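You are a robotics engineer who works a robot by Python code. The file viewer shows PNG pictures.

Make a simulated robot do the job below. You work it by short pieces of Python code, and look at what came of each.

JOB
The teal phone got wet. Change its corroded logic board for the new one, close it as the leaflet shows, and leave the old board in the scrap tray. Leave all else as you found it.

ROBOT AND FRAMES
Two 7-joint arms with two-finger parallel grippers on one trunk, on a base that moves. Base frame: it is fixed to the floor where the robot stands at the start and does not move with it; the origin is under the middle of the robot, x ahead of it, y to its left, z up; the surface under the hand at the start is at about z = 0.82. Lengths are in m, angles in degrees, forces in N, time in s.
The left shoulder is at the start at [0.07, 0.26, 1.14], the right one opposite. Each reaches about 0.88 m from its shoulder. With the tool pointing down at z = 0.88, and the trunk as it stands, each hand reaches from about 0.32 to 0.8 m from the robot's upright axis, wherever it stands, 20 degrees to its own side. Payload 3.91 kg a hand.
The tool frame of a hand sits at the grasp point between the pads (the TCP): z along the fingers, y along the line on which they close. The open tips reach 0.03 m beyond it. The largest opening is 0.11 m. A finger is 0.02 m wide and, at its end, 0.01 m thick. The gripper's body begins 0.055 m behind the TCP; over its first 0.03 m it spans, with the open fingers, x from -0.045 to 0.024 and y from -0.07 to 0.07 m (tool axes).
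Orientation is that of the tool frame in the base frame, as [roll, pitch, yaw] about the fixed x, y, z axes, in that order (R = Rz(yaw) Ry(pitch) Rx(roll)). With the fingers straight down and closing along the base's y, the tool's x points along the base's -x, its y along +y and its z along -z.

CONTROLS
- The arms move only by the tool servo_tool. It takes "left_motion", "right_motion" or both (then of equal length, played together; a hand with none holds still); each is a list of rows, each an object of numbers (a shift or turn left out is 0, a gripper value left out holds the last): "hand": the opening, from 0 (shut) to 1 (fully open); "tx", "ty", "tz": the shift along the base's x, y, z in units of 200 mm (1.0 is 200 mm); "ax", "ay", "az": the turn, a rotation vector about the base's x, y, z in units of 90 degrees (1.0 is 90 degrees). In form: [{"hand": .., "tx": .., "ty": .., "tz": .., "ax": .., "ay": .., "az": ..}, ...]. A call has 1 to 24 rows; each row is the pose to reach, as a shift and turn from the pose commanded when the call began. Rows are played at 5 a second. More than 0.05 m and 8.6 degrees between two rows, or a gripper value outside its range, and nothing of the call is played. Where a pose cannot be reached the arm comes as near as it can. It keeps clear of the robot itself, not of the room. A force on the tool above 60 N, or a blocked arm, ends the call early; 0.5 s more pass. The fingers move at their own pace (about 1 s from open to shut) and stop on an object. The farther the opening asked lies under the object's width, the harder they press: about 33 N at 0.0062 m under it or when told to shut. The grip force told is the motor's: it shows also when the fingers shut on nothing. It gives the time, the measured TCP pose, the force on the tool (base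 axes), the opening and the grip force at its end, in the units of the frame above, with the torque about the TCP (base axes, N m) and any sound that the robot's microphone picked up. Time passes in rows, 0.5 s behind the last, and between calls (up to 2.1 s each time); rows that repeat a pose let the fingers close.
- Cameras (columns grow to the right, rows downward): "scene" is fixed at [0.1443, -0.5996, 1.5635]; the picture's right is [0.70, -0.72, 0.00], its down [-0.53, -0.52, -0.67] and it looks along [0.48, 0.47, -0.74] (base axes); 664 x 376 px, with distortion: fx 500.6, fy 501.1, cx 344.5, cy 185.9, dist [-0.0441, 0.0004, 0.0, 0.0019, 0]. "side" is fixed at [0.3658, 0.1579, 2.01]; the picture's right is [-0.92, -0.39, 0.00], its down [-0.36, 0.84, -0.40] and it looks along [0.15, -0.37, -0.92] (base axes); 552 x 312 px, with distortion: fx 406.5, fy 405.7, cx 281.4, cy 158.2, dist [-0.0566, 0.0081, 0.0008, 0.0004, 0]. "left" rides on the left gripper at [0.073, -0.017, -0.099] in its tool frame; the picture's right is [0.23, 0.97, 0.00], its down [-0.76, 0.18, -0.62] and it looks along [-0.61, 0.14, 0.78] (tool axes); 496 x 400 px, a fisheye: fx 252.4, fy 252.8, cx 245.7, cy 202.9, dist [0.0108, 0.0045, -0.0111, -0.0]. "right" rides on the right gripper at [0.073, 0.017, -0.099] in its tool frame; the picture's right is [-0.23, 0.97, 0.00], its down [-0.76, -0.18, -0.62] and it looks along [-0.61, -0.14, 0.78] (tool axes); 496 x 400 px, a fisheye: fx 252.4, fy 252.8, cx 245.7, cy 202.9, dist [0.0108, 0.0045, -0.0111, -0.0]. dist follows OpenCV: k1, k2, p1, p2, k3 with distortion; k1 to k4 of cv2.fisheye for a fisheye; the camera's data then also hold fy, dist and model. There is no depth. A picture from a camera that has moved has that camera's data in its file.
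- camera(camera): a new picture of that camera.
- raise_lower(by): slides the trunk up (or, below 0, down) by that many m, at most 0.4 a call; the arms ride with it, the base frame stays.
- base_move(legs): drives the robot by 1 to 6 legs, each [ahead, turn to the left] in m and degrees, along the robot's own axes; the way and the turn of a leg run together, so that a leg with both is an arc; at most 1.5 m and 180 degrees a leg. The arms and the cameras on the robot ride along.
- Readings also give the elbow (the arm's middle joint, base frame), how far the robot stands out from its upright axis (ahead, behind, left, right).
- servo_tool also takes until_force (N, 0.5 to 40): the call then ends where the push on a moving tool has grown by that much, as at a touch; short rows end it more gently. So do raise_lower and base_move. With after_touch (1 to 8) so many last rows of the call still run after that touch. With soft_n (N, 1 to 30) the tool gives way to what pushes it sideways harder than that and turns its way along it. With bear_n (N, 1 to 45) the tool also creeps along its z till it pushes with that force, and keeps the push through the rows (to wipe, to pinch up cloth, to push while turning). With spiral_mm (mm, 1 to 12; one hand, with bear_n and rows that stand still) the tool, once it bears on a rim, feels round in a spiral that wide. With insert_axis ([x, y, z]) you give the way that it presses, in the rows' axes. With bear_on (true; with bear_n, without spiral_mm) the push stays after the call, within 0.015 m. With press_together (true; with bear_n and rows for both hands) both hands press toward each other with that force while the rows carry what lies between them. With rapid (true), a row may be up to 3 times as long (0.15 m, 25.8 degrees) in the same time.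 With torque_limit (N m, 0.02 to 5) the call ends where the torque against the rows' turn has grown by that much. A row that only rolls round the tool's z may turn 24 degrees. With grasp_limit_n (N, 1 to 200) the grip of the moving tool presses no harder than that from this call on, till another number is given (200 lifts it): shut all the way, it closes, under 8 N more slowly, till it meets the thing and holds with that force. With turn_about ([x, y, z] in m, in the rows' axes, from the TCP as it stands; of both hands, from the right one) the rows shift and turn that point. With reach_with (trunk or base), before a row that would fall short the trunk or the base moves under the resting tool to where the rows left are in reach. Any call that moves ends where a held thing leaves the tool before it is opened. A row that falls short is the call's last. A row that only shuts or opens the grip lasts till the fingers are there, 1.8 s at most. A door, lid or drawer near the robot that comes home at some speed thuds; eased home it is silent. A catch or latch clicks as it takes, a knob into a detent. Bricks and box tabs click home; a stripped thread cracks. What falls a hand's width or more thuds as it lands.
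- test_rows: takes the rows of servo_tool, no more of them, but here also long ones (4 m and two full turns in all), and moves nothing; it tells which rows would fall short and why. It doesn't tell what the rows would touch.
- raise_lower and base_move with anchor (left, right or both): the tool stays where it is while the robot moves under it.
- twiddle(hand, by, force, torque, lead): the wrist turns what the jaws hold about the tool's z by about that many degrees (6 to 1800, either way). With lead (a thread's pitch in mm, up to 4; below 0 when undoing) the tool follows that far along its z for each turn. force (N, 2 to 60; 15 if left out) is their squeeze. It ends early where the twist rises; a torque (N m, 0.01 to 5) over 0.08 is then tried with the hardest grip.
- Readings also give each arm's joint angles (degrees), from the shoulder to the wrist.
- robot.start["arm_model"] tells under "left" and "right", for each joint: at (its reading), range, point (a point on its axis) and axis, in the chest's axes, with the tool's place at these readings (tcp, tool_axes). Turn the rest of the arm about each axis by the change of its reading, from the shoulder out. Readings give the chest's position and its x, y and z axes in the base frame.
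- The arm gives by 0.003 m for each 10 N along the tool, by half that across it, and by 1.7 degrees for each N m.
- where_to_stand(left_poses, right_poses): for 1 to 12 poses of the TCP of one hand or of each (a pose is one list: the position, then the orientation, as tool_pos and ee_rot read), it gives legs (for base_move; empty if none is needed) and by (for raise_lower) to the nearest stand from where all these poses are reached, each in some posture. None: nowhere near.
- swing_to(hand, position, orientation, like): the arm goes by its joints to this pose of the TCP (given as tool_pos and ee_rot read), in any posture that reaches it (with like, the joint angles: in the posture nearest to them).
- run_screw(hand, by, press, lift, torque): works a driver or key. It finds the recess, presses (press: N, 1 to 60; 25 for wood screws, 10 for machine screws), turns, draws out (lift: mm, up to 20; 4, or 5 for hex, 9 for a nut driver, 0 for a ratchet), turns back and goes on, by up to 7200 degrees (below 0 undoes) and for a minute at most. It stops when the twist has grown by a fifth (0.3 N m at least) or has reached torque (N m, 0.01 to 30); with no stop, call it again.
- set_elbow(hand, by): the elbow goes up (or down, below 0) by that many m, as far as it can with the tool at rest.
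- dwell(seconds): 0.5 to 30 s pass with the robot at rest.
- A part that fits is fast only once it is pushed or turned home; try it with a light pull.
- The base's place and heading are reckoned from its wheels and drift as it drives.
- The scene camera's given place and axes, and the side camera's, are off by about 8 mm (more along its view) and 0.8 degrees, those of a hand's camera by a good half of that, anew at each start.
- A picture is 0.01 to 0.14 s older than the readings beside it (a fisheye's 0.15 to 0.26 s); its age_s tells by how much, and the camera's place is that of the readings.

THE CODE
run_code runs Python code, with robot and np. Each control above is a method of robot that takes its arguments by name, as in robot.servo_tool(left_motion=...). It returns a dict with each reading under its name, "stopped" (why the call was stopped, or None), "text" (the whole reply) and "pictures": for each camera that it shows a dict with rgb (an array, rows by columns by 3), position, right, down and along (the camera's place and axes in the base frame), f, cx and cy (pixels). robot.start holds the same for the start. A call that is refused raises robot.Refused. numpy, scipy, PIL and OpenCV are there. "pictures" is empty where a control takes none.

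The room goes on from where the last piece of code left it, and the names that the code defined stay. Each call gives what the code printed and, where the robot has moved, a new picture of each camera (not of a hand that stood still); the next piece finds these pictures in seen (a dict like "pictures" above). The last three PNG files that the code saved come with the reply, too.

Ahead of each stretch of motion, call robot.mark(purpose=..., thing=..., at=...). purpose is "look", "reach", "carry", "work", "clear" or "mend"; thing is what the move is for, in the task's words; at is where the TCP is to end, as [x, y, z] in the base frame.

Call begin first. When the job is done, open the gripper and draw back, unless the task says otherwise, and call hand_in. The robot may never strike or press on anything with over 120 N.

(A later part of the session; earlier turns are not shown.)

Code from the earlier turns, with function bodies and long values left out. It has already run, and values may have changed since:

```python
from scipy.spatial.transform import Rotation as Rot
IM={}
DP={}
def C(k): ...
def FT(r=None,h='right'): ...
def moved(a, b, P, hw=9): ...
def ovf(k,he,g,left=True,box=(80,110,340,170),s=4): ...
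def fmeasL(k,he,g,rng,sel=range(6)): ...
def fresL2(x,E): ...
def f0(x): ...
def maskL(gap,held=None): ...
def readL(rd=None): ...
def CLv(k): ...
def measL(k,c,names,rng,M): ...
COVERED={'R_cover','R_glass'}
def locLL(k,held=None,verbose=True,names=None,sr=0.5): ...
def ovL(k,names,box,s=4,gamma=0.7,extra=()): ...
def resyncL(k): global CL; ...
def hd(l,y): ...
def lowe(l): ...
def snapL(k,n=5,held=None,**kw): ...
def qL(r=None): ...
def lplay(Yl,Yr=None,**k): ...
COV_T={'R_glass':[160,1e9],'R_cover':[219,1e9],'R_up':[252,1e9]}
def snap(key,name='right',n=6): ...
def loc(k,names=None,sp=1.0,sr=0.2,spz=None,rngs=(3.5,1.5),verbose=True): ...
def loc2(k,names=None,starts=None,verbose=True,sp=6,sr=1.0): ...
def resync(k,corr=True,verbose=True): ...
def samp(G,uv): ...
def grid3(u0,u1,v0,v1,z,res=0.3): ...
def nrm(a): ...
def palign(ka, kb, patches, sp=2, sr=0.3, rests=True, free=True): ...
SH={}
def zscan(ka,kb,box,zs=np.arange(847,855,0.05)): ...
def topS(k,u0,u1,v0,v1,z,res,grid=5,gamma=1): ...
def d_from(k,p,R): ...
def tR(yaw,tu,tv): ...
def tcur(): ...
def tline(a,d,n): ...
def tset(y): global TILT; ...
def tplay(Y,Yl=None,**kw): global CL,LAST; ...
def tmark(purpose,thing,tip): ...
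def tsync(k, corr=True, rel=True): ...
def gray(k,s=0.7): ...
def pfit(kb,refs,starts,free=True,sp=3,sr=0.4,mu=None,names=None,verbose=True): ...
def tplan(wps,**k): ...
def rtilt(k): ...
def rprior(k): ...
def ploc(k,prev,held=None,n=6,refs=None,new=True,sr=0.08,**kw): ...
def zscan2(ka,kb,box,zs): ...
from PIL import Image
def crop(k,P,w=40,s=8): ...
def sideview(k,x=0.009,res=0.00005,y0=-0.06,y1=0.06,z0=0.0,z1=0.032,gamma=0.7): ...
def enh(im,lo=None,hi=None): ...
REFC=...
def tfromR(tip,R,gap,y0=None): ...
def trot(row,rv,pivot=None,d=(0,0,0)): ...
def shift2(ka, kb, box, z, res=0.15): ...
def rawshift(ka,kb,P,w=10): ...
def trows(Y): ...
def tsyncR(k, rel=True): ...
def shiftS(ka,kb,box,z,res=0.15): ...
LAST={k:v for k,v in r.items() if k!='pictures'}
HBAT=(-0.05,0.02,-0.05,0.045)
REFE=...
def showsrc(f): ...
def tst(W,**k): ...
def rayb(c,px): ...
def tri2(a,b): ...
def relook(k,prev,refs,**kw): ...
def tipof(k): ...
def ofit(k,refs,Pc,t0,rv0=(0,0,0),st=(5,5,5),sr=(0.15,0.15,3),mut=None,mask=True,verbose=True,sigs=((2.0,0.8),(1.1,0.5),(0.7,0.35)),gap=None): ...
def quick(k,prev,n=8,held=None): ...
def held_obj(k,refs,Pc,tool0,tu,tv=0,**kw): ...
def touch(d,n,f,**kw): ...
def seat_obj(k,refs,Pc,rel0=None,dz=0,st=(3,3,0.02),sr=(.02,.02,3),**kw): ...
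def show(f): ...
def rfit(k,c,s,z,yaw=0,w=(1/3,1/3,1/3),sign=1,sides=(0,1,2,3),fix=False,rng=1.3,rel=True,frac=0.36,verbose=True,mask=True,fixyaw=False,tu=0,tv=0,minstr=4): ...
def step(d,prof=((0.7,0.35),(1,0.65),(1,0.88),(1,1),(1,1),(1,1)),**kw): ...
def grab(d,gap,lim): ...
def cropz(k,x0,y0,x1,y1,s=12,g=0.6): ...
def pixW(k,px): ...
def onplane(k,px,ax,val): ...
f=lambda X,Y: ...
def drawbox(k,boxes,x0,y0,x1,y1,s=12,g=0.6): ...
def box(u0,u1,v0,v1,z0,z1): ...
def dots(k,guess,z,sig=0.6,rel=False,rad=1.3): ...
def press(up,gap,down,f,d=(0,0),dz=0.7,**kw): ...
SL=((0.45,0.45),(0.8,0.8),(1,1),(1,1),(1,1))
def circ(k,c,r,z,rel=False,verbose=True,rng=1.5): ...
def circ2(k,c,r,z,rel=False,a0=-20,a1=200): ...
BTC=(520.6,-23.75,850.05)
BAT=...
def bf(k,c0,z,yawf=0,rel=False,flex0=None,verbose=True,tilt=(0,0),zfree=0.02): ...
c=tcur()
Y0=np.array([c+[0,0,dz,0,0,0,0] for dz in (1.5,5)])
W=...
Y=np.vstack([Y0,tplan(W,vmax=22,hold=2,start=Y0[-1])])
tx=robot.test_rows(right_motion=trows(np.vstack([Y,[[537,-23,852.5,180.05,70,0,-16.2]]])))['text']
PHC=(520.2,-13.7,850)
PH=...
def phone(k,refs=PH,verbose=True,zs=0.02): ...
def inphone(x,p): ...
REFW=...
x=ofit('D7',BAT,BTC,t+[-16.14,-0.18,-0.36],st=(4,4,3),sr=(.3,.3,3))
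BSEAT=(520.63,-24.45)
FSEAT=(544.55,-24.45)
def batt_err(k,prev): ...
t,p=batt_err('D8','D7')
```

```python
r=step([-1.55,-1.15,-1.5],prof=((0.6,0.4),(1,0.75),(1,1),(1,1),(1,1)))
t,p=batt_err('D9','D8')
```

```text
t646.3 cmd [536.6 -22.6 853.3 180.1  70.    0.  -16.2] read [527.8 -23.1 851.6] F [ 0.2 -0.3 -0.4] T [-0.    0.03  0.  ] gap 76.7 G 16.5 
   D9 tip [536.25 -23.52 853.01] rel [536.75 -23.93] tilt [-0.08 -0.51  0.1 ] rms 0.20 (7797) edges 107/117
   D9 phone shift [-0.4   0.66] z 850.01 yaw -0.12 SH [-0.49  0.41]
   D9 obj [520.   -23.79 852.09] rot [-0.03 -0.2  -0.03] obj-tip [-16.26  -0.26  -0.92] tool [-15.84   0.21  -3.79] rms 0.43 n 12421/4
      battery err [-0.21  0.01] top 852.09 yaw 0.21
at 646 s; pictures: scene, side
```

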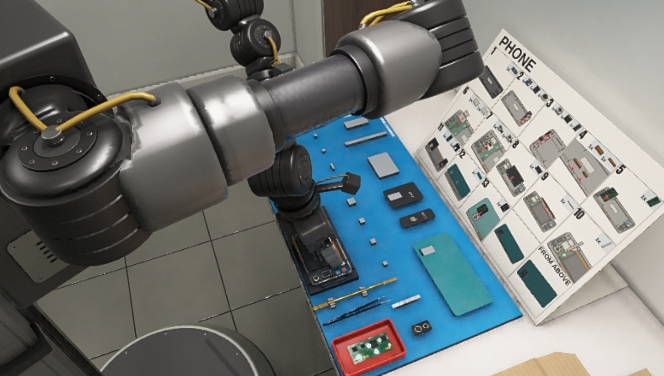

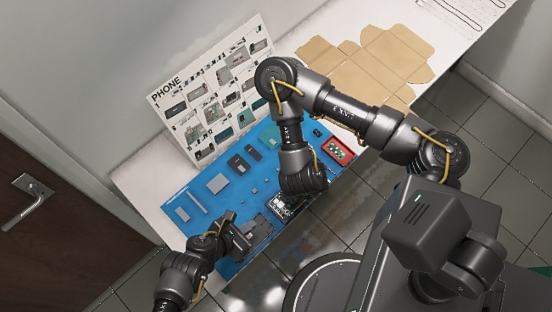

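```python
c=tcur(); g=c.copy(); g[4]=80.5
r=tplay(np.array([g,g,g+[0,0,0.8,0,0,0,0],g+[0,0,2,0,0,0,0],g+[0,0,2,0,0,0,0],g+[0,0,2,0,0,0,0]]),grasp_limit_n=200)
t=ploc('D10','D9',refs=REFW,n=10); xp=phone('D10')
x=ofit('D10',BAT,BTC,np.r_[520.2,-23.8,850.05],st=(4,4,3),sr=(2,2,3))
xb,xf,_=bf('D10',x[:2],850.05)
print('battery err',(inphone(xp,xb[:3])[:2]-BSEAT).round(2),'yaw %.2f'%(xb[5]-xp[5]+0.12),'flex err',(inphone(xp,np.r_[xf[:2],850.65])[:2]-FSEAT).round(2),'yaw %.2f'%(xf[2]-xp[5]))
Image.fromarray(np.array(topS('D10',482,560,-90,50,850.05,0.09,grid=5,gamma=0.7))).save('a.png')
```

```text
t647.7 cmd [536.6 -22.6 855.3 180.1  80.5   0.  -16.2] read [526.5 -22.3 853.3] F [0.2 0.1 0.1] T [ 0.02 -0.02  0.  ] gap 79.9 G 0.0 
   D10 tip [535.5  -22.99 854.14] rel [535.94 -23.41] tilt [-0.11 -0.45  0.1 ] rms 0.26 (11353) edges 108/118
   D10 phone shift [-0.39  0.71] z 850.00 yaw -0.18 SH [-0.44  0.42]
   D10 obj [520.38 -23.65 849.96] rot [-0.25  0.7   0.31] obj-tip [-15.12  -0.66  -4.18] tool [-15.69   0.6   -0.33] rms 0.43 n 12421/4
   D10 battery [520.39 -23.67] z 850.05 yaw 0.21 | flex [544.34 -23.39] (text u 544.27) yaw 0.11 w 8.14 | on battery du 0.10 dv 0.15 dyaw -0.10
battery err [0.18 0.07] yaw 0.51 flex err [0.22 0.43] yaw 0.29
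at 648 s; pictures: scene, right, side, a.png
```

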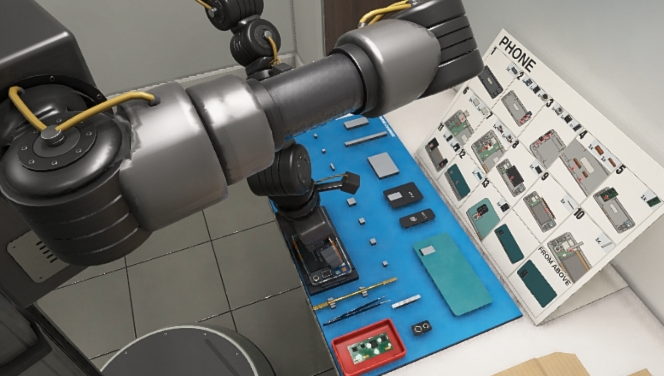

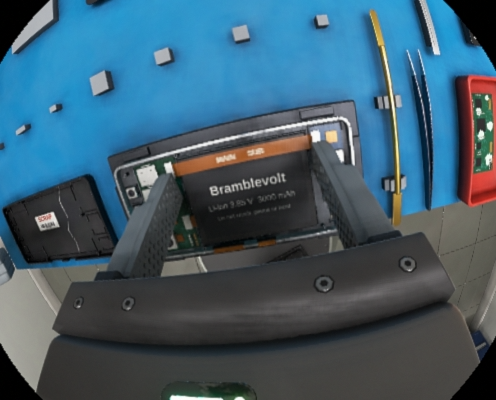

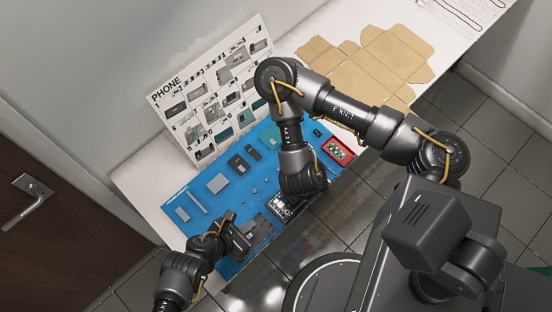

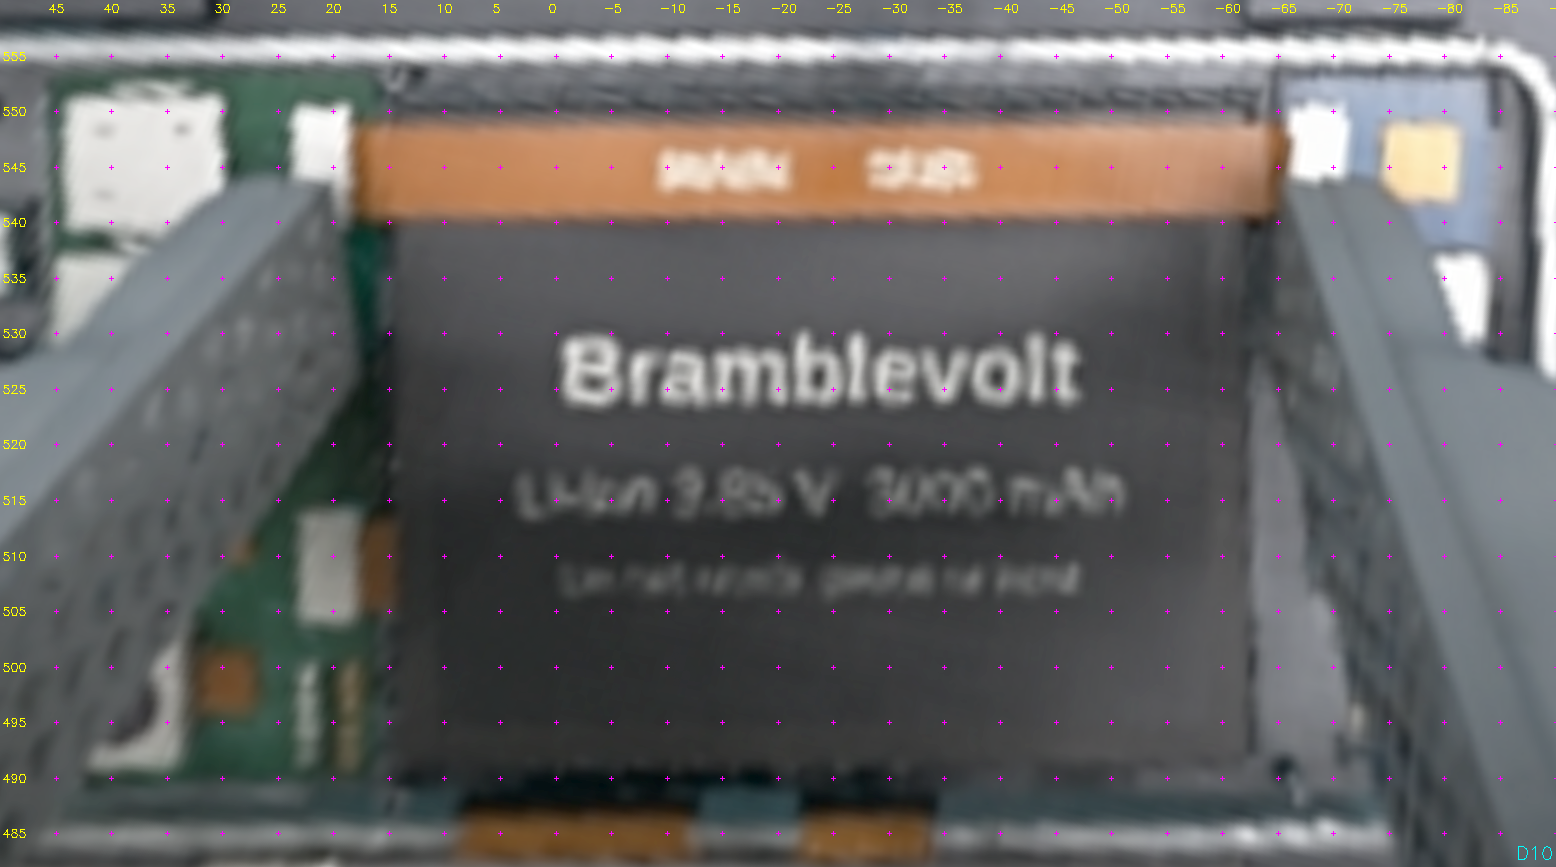

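```python
tmark('work','press the battery home',[521,-23.8,850.05])
Y=np.array([[534,-22.8,856.3,180,60,0,-12],[529,-23,856.3,180,36,0,-7],[524,-23.3,855,180,18,0,-2.3],[522,-23.4,853.2,180,12,0,0]])
r=tplay(Y); r=touch([0,0,-0.7],9,6)
REFX=[('B8_',(529,553,-84,-72.5,848.2)),('B8_',(507,523,-82,-69,850.1)),('B8_',(491,501,-82,-71,850.3)),('B8_',(532,542,50,58,849.9)),('B8_',(538,553,29,45,849.85)),('B8_',(519,537,26,44,849.85)),('x3',(515,535,160,200,836),1)]
t=ploc('D11','y12',refs=REFX); tsync('D11',corr=False,rel=False)
```

```text
t649.0 cmd [522.  -23.4 853.2 180.   12.    0.    0. ] read [523.  -24.5 853.1] F [-0.   0.5  0.1] T [-0.02  0.04 -0.01] gap 12.6 G 0.0 
t651.2 cmd [522.  -23.4 846.9 180.   12.    0.    0. ] read [520.7 -23.5 850. ] F [-0.7  0.4  1.2] T [-0.01 -0.02 -0.01] gap 12.6 G 0.1 HEARD snap
   > stopped in row 8 (right hand): the force on the tool changed by as much as was asked; the commanded pose now lies on the row's line, as far along as the tool got
STOPPED
   cmd now [522.   -23.4  848.09 180.    12.     0.     0.  ]
   D11 tip [521.75 -21.15 850.38] rel [521.95 -23.95] tilt [-0.27 -0.66  0.1 ] rms 0.39 (12805) edges 22/30
   sync [-0.25  2.25  2.29] corr [0. 0.]
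at 651 s; pictures: scene, right, side
```

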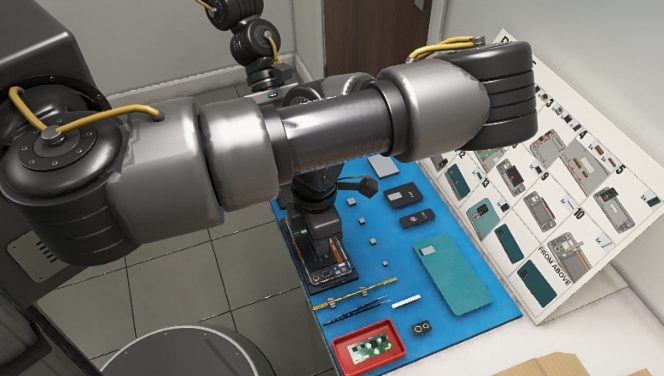

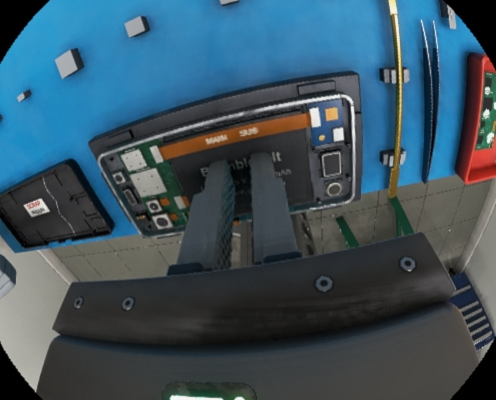

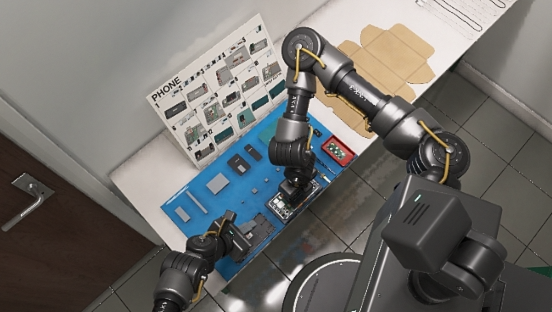

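```python
c=tcur(); c[1]=-23.4; c[0]=522; tset(c)
tmark('work','press the flex cable home',[541.5,-23.8,850.65])
Y=np.array([[522.5,-23.4,853.3,180,12,0,0],[528,-23.4,855.3,180,12,0,0],[537,-23.4,855.3,180,12,0,0],[541.3,-23.4,853.5,180,12,0,0]])
r=tplay(Y); r=touch([0,0,-0.7],9,6)
REFX=REFX[:-1]
t=ploc('D12','D11',refs=REFX)
```

```text
t652.4 cmd [541.3 -23.4 853.5 180.   12.    0.    0. ] read [541.4 -22.9 854. ] F [ 0.3 -0.2 -0.2] T [0.04 0.02 0.01] gap 12.6 G 0.0 
t654.5 cmd [541.3 -23.4 847.2 180.   12.    0.    0. ] read [540.6 -23.  850.9] F [-1.1  0.4  1.2] T [ 0.01 -0.04  0.  ] gap 12.6 G 0.1 HEARD snap
   > stopped in row 8 (right hand): the force on the tool changed by as much as was asked; the commanded pose now lies on the row's line, as far along as the tool got
STOPPED
   cmd now [541.3  -23.4  848.39 180.    12.     0.     0.  ]
   D12 tip [540.4  -22.95 850.66] rel [540.63 -23.7 ] tilt [ 0.18 -0.39 -0.15] rms 0.59 (7769) edges 109/122
at 654 s; pictures: scene, right, side
```

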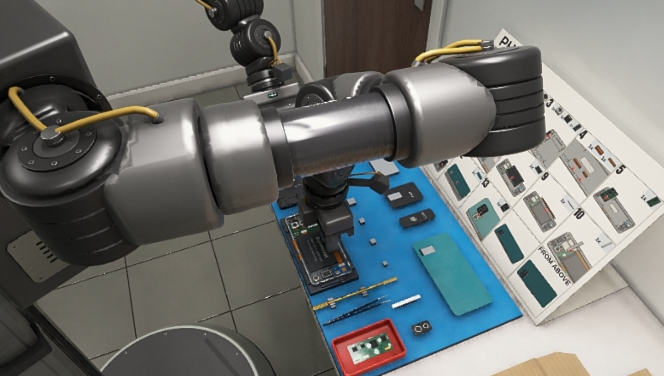

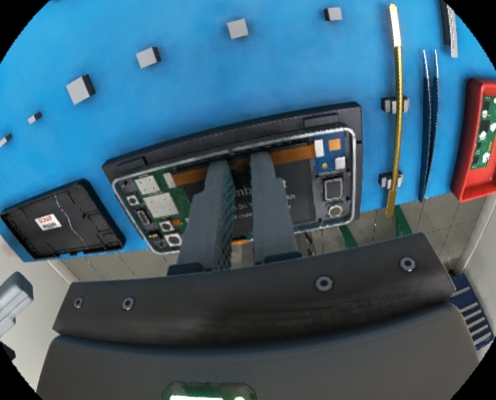

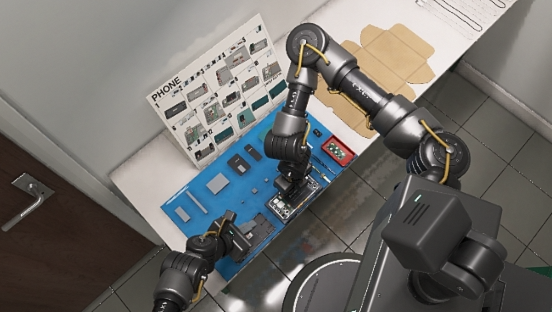

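```python
tsync('D12',corr=False,rel=False)
for k in ['u14','u15','u16','u17','u18','u19','u20','u21']:
    if k in DP: print(k,tipof(k)[0].round(1),IM[k]['read']['right_finger_gap'],IM[k]['read']['right_gripper_force'],round(IM[k]['cmd'][1],1))
for k in ['t19','t0','t21','t9','q0','q1','q2']:
    if k in DP:
        xp=phone(k,verbose=False); cp=np.array(C(k)['position'])*1000
        for z in (850,851):
            x=rfit(k,(526.7,22.35),(50,6),z,w=(1,0,0),verbose=False,frac=0.42); print(k,z,'cam',cp.round(0),'phone-frame c',inphone(xp,np.r_[x[:2]+SH.get(k,np.zeros(2)),z])[:2].round(2),'size',x[3:].round(2),'yaw %.2f'%(x[2]-xp[5]))
Image.fromarray(np.hstack([np.array(topS(k,494,558,10,34,850.4,0.06,grid=2,gamma=0.8)) for k in ('t19','t21','q0','D11')])).save('a.png')
Image.fromarray(np.hstack([cropz('y3',155,0,205,85,s=12,g=0.9),cropz('C0',350,100,400,185,s=12,g=0.9),cropz('D7',405,0,455,85,s=12,g=0.9)])).save('b.png')
```

```text
sync [-0.9   0.45  2.27] corr [0. 0.]
u14 [530.1  19.1 854.4] 0.0095 0.0 180.0
u15 [528.1  18.2 850.6] 0.0095 0.1 179.6
u16 [528.9  18.9 850.5] 0.0054 7.6 179.6
u17 [529.1  18.5 858.7] 0.0054 7.0 179.6
u18 [ 617.5 -167.2  844.5] 0.0054 8.0 180.0
u19 [ 617.8 -168.3  840.6] 0.0054 7.9 180.0
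u20 [ 617.  -168.1  840.4] 0.0054 7.7 180.0
u21 [ 616.8 -168.2  847.1] 0.0114 0.1 180.0
t19 850 cam [571.  20. 977.] phone-frame c [526.64  21.61] size [49.98  5.82] yaw 0.07
t19 851 cam [571.  20. 977.] phone-frame c [526.78  21.59] size [50.    5.78] yaw 0.09
t0 850 cam [570.  19. 980.] phone-frame c [526.62  21.6 ] size [49.98  5.84] yaw 0.16
t0 851 cam [570.  19. 980.] phone-frame c [526.75  21.57] size [49.99  5.79] yaw 0.16
t21 850 cam [571.  20. 987.] phone-frame c [526.73  21.67] size [49.99  5.84] yaw 0.07
t21 851 cam [571.  20. 987.] phone-frame c [526.87  21.65] size [50.    5.81] yaw 0.06
t9 850 cam [590.  19. 977.] phone-frame c [526.67  21.24] size [50.    5.74] yaw 1.18
t9 851 cam [590.  19. 977.] phone-frame c [526.96  21.21] size [50.02  5.7 ] yaw 1.18
q0 850 cam [514. -65. 982.] phone-frame c [526.74  21.65] size [49.63  6.48] yaw -0.04
q0 851 cam [514. -65. 982.] phone-frame c [526.65  21.  ] size [49.28  6.39] yaw -0.09
q1 850 cam [519. -69. 977.] phone-frame c [529.32  21.55] size [50.  6.] yaw -1.37
q1 851 cam [519. -69. 977.] phone-frame c [529.32  21.55] size [50.  6.] yaw -1.37
q2 850 cam [519. -62. 975.] phone-frame c [527.58  21.79] size [50.01  6.  ] yaw 1.98
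q2 851 cam [519. -62. 975.] phone-frame c [527.72  21.79] size [50.  6.] yaw 6.98
at 654 s; pictures: a.png, b.png
```

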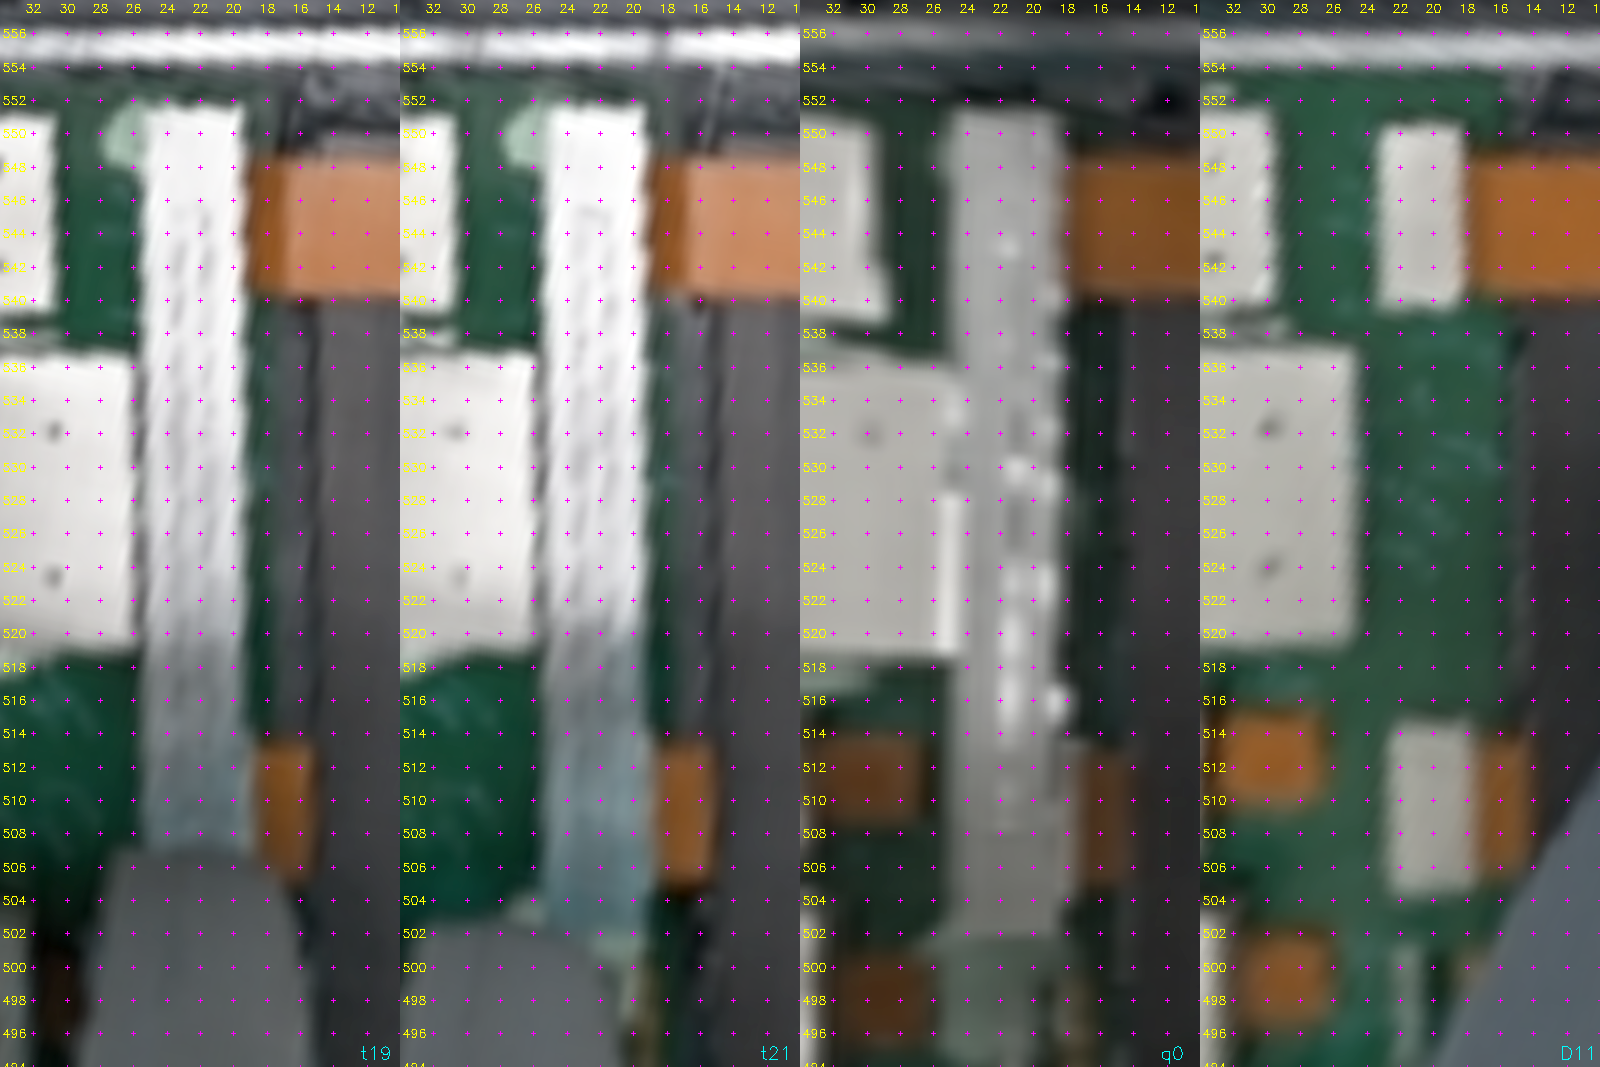

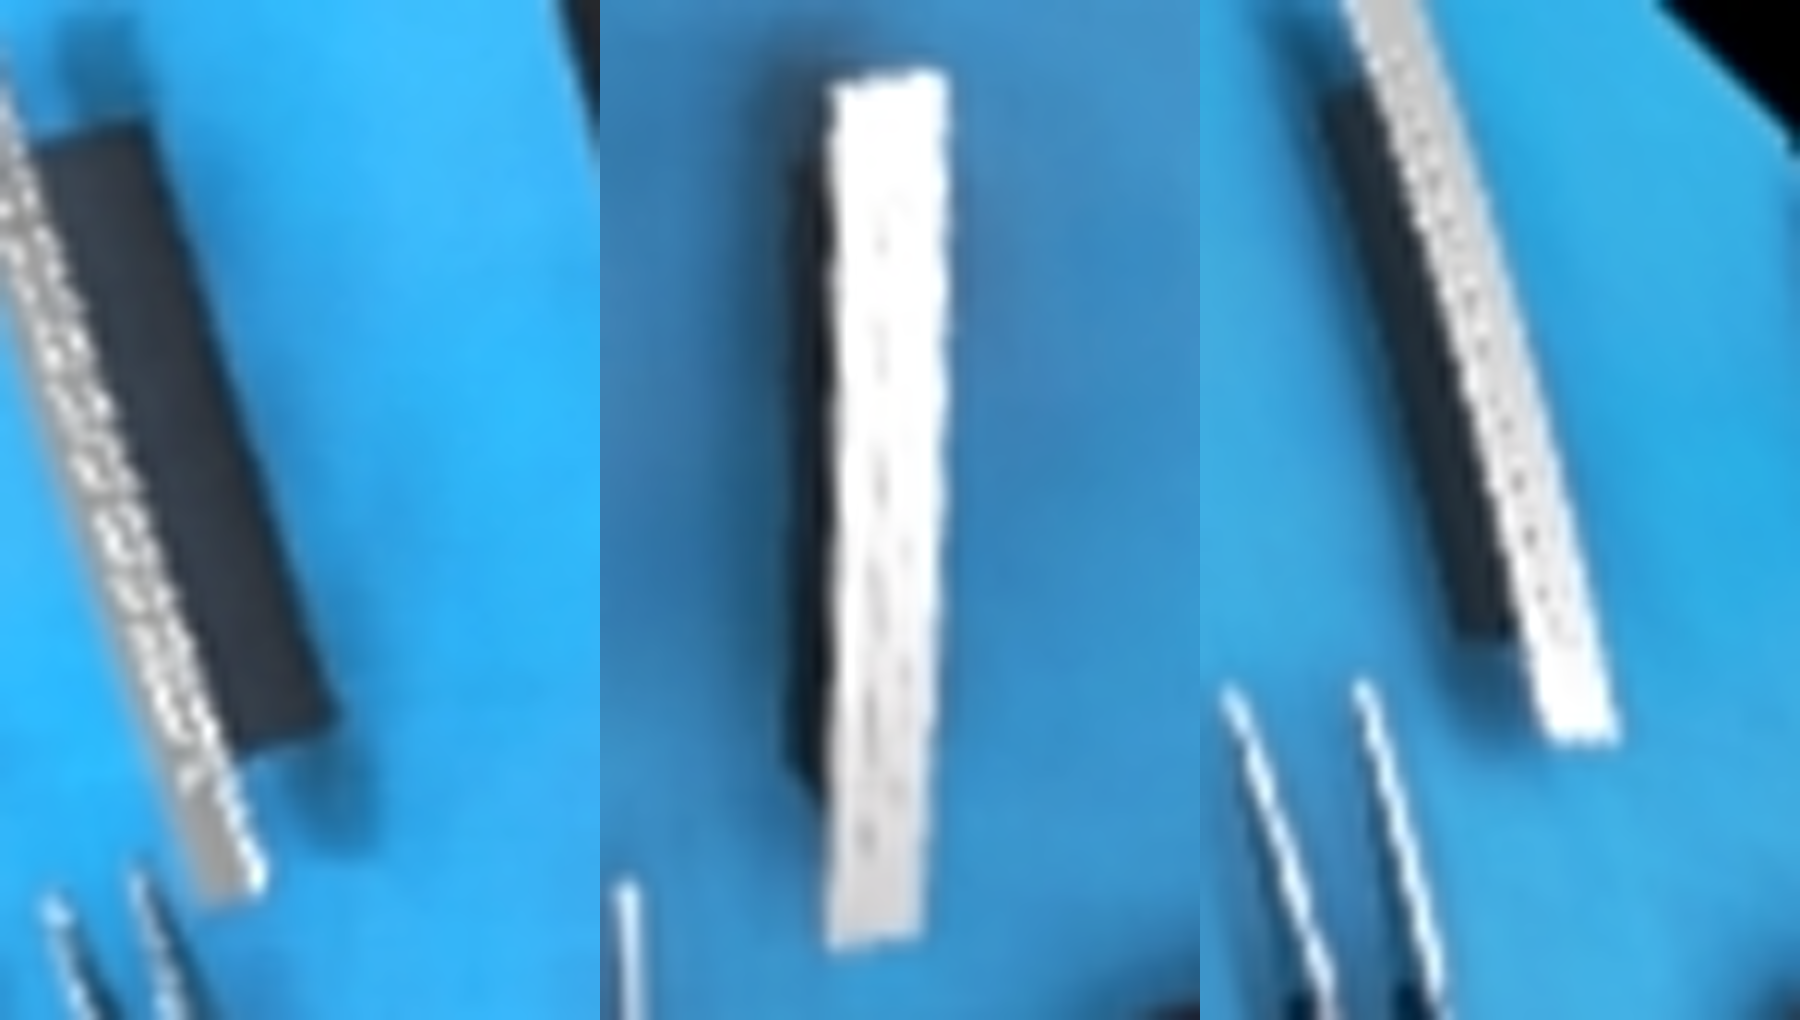

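```python
tmark('reach','the bracket',[616.8,-168.3,839.9])
W=[[541,-24,859,180,12,0,0],[565,-70,870,180,12,0,0],[606,-152,862,180,12,0,0],[614,-165,850.5,180,12,0,0],[615.7,-166.8,846,180,12,0,0]]
Y=tplan(W,vmax=24,hold=2); print(len(Y))
r=tplay(Y)
JREF=[('u21',(603,630,-228,-213,842.8),1),('u21',(680,715,-108,-86,842),1),('u21',(585,620,-135,-120,842),1),('u21',(560,580,-250,-185,850),1)]
t=ploc('E0','u21',refs=JREF)
x=rfit('E0',(615.8,-168.3),(50,6),841.6,w=(1,0,0),rel=False,frac=0.45,rng=2)
Image.fromarray(np.array(topS('E0',585,648,-190,-146,841.6,0.06,grid=2,gamma=0.7))).save('a.png')
```

```text
12
t656.9 cmd [ 615.7 -166.8  846.   180.    12.     0.     0. ] read [ 616.6 -168.3  846.1] F [ 0.2  0.1 -0. ] T [-0.01  0.01  0.  ] gap 12.6 G 0.0 
   E0 tip [ 616.2  -166.45  844.53] rel [ 616.2  -166.45] tilt [ 0.1  -0.84 -0.15] rms 0.42 (13394) edges 53/60
   E0 c [ 615.56 -167.96] yaw -0.34 size [49.98  5.93] edges u 590.57..640.55 v -170.92..-164.99 n [7, 44, 0, 15] mad 0.05
at 657 s; pictures: scene, right, side, a.png
```

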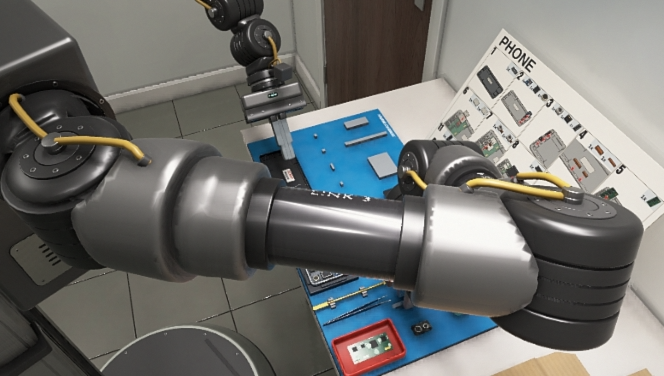

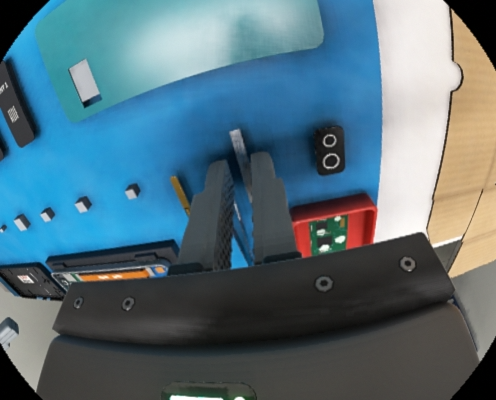

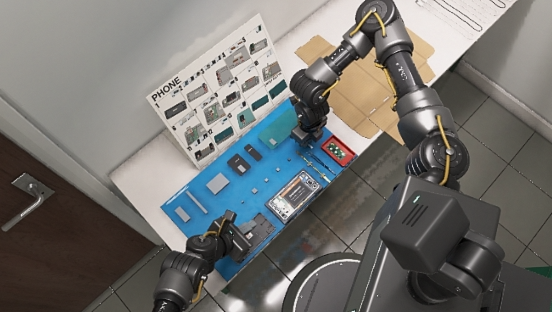

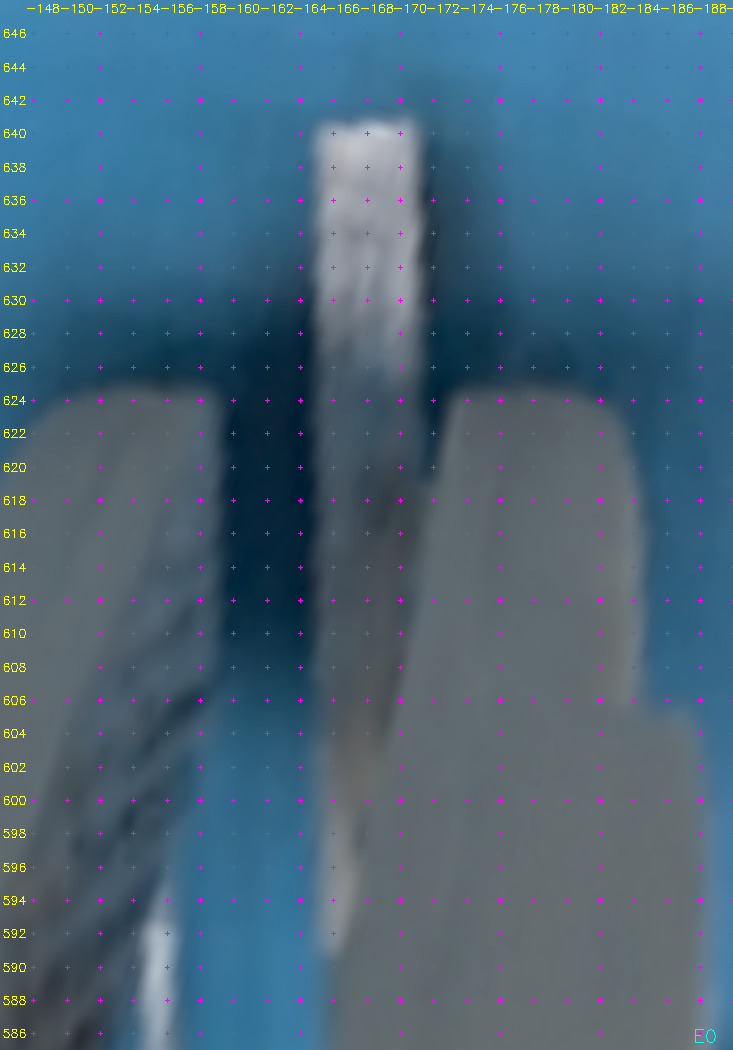

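```python
r=step([0.4,-1.6,-4.5,-0.2],prof=((0.6,0.4),(0.9,0.75),(1,1),(1,1),(1,1)))
KREF=[('E0',(603,630,-228,-213,842.8),1),('E0',(680,715,-108,-86,842),1),('E0',(585,620,-135,-120,842),1),('E0',(560,580,-250,-185,850),1),('E0',(610,621,-94,-83,841),1)]
t=ploc('E1','E0',refs=KREF)
if 839.2<t[2]<840.35 and abs(t[1]+168.15)<0.6:
    g=tcur(); g[4]=5.4
    r=tplay(np.array([g]),grasp_limit_n=4)
    t=ploc('E2','E1',refs=KREF)
    x=rfit('E2',(615.6,t[1]),(50,6),841.6,w=(1,0,0),rel=False,frac=0.47,rng=1.5)
    Image.fromarray(np.array(topS('E2',585,648,-190,-146,841.6,0.06,grid=2,gamma=0.7))).save('a.png')
```

```text
t658.0 cmd [ 616.1 -168.4  841.5  179.8   12.     0.     0. ] read [ 617.5 -169.1  841.7] F [-0.   0.7  0.2] T [0.   0.02 0.01] gap 12.6 G 0.1 
   E1 tip [ 616.02 -167.94  840.76] rel [ 616.02 -167.94] tilt [ 0.05 -0.81  0.09] rms 0.12 (14149) edges 53/59
at 658 s; pictures: scene, right, side
```

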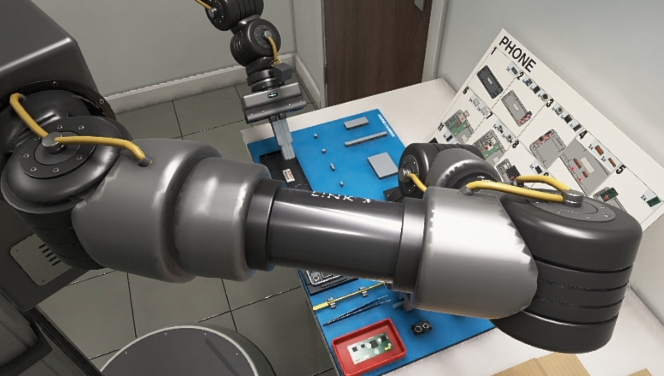

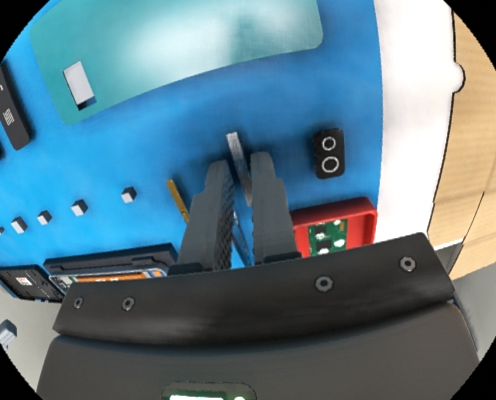

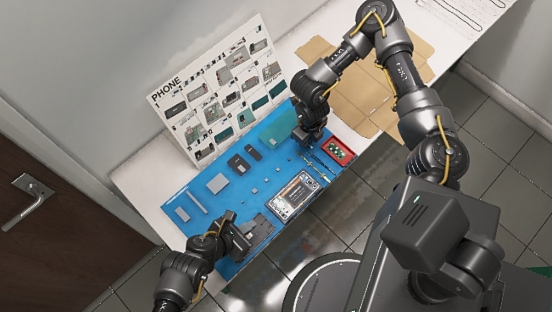

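```python
r=step([0.1,-0.1,-0.9],prof=((1,1),(1,1),(1,1)))
t=ploc('E1b','E1',refs=KREF)
if 839.1<t[2]<840.3 and abs(t[1]+168.15)<0.7:
    g=tcur(); g[4]=5.4
    r=tplay(np.array([g]),grasp_limit_n=4)
    t=ploc('E2','E1b',refs=KREF)
    x=rfit('E2',(615.6,t[1]),(50,6),841.6,w=(1,0,0),rel=False,frac=0.47,rng=1.5)
    Image.fromarray(np.array(topS('E2',585,648,-190,-146,841.6,0.06,grid=2,gamma=0.7))).save('a.png')
```

```text
t658.7 cmd [ 616.2 -168.5  840.6  179.8   12.     0.     0. ] read [ 616.3 -170.4  839. ] F [ 0.  -0.2  0.1] T [-0.02  0.    0.03] gap 12.6 G 0.0 
   E1b tip [ 616.25 -168.12  839.45] rel [ 616.25 -168.12] tilt [ 0.03 -0.79  0.08] rms 0.14 (14128) edges 53/59
t659.9 cmd [ 616.2 -168.5  840.6  179.8    5.4    0.     0. ] read [ 616.4 -170.3  839. ] F [0.  0.1 0.2] T [0. 0. 0.] gap 5.0 G 20.9 
   E2 tip [ 615.89 -167.83  839.96] rel [ 615.89 -167.83] tilt [ 0.07 -0.73  0.1 ] rms 0.15 (15932) edges 54/59
   E2 c [ 615.3  -169.33] yaw 1.17 size [49.97  5.87] edges u 590.32..640.29 v -172.26..-166.39 n [7, 12, 0, 11] mad 0.06
at 660 s; pictures: scene, right, side, a.png
```

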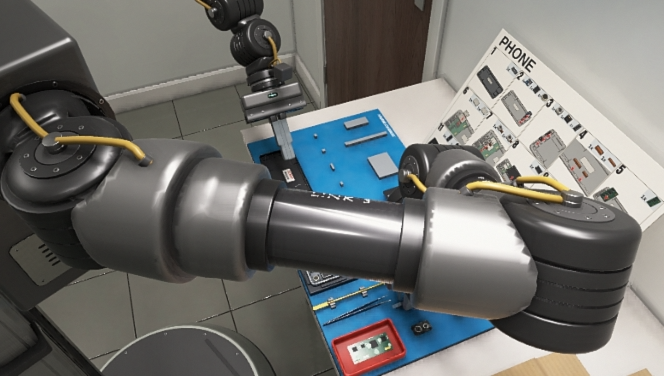

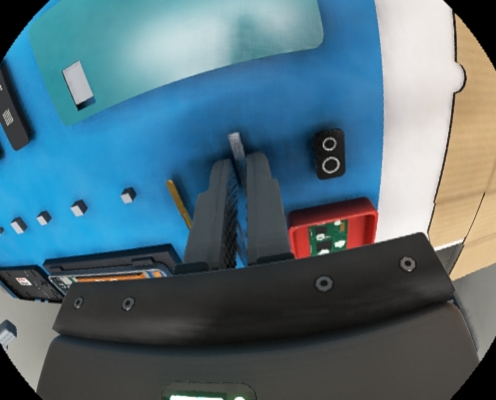

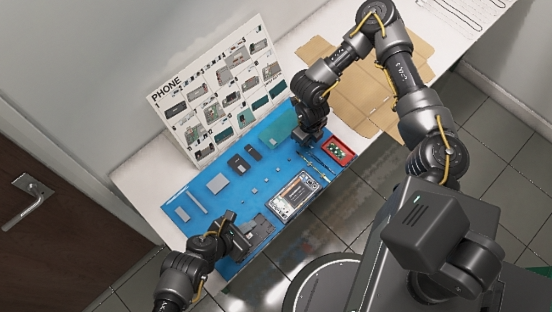

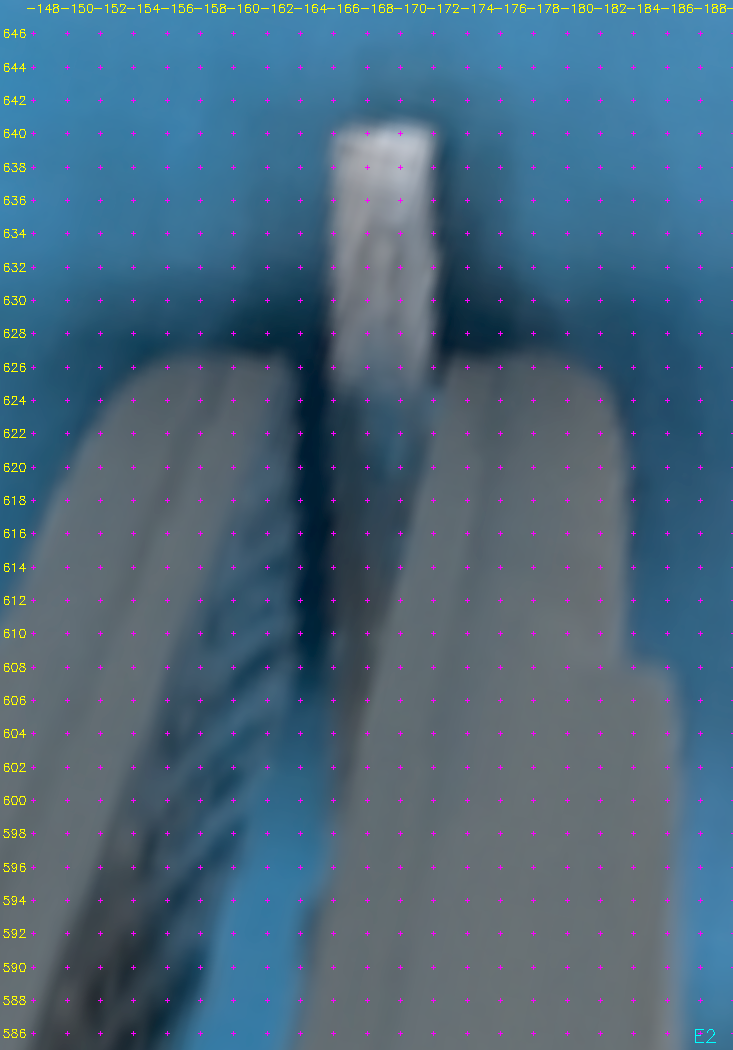

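```python
for i in range(3): robot.camera(camera='right')
t=ploc('E3','E2',refs=KREF,n=10)
x=rfit('E3',(615.6,t[1]),(50,6),841.6,w=(1,0,0),rel=False,frac=0.47,rng=2)
Image.fromarray(np.array(topS('E3',585,648,-190,-146,841.6,0.06,grid=2,gamma=0.7))).save('a.png')
```

```text
E3 tip [ 615.89 -167.83  839.95] rel [ 615.89 -167.83] tilt [ 0.07 -0.73  0.1 ] rms 0.15 (15932) edges 54/59
   E3 c [ 615.3  -169.35] yaw 1.24 size [49.97  5.88] edges u 590.31..640.29 v -172.28..-166.41 n [7, 12, 0, 11] mad 0.06
at 660 s; pictures: a.png
```

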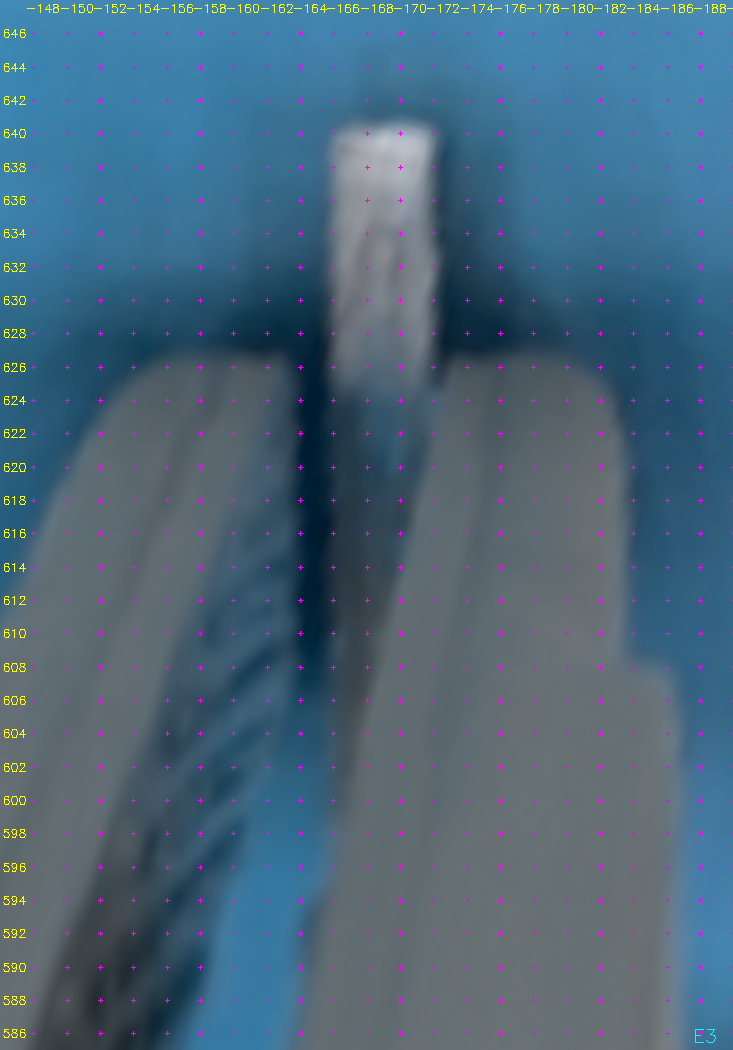

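```python
r=robot.dwell(seconds=0.6); LAST.update({k:v for k,v in r.items() if k!='pictures'})
print(r['time_s'],r['right_finger_gap'],r['right_gripper_force'],FT(r))
t=ploc('E3','E2',refs=KREF,n=10)
x=rfit('E3',(615.6,t[1]),(50,6),841.6,w=(1,0,0),rel=False,frac=0.47,rng=2)
Image.fromarray(np.array(topS('E3',585,648,-190,-146,841.6,0.06,grid=2,gamma=0.7))).save('a.png')
```

```text
660.5 0.0061 0.0 (array([0.12475081, 0.45325185, 0.98      ]), array([ 0.0169435, -0.0145917,  0.03     ]))
   E3 tip [ 616.37 -168.04  839.52] rel [ 616.37 -168.04] tilt [ 0.04 -0.67  0.13] rms 0.16 (15634) edges 53/59
   E3 c [ 615.26 -168.13] yaw -0.32 size [49.97  5.85] edges u 590.27..640.24 v -171.05..-165.20 n [7, 11, 0, 11] mad 0.06
at 661 s; pictures: scene, side, a.png
```

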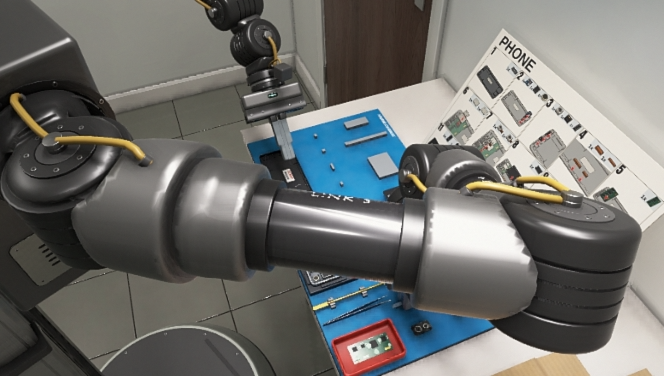

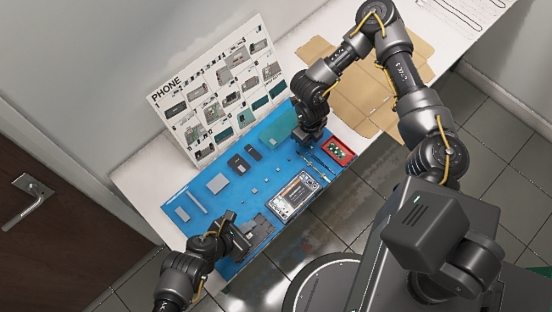

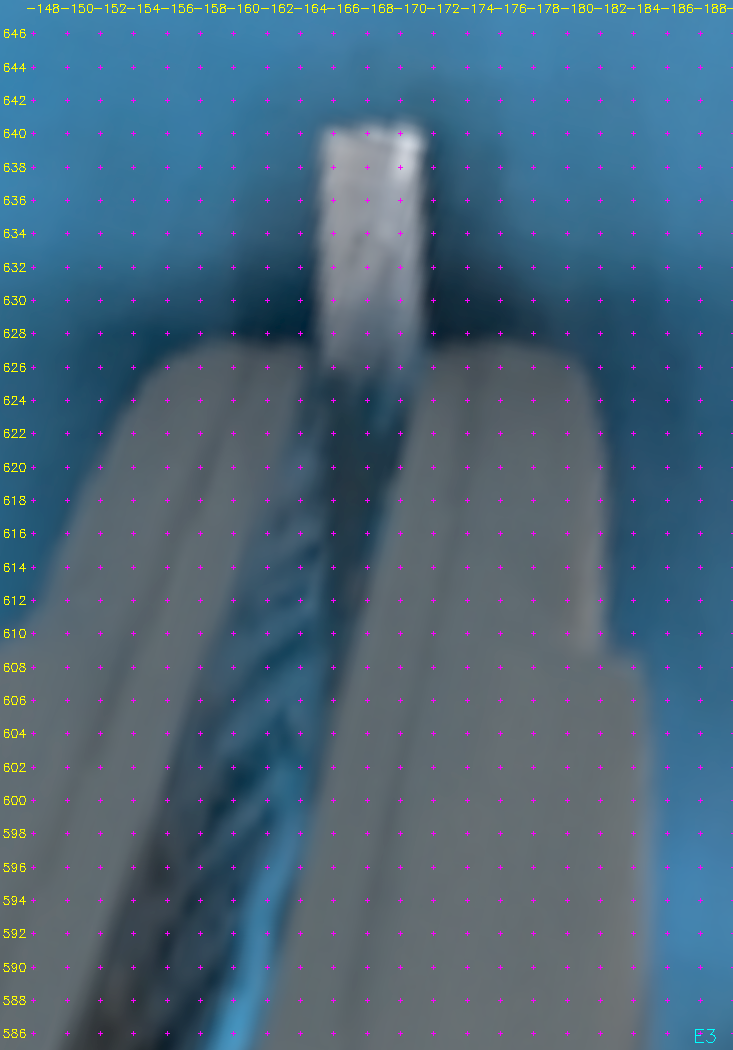

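```python
g=tcur(); g[4]=0
r=tplay(np.array([g]),grasp_limit_n=8)
r=robot.dwell(seconds=0.5); LAST.update({k:v for k,v in r.items() if k!='pictures'})
print(r['time_s'],r['right_finger_gap'],r['right_gripper_force'],FT(r))
t=ploc('E4','E3',refs=KREF,n=10)
x=rfit('E4',(615.3,t[1]),(50,6),841.6,w=(1,0,0),rel=False,frac=0.47,rng=2)
Image.fromarray(np.array(topS('E4',585,648,-190,-146,841.6,0.06,grid=2,gamma=0.7))).save('a.png')
```

```text
t661.5 cmd [ 616.2 -168.5  840.6  179.8    0.     0.     0. ] read [ 616.4 -170.5  839.3] F [-0.1 -0.2  0. ] T [ 0.01  0.01 -0.01] gap 5.3 G 8.2 
662.0 0.0054 8.3 (array([ 0.11794179, -0.17829676, -0.41      ]), array([ 0.01157718, -0.02767614,  0.02      ]))
   E4 tip [ 616.23 -168.12  839.72] rel [ 616.23 -168.12] tilt [ 0.02 -0.65  0.11] rms 0.14 (15808) edges 54/59
   E4 c [ 615.37 -168.48] yaw 0.78 size [50.01  5.94] edges u 590.37..640.37 v -171.45..-165.51 n [7, 11, 0, 12] mad 0.07
at 662 s; pictures: scene, side, a.png
```

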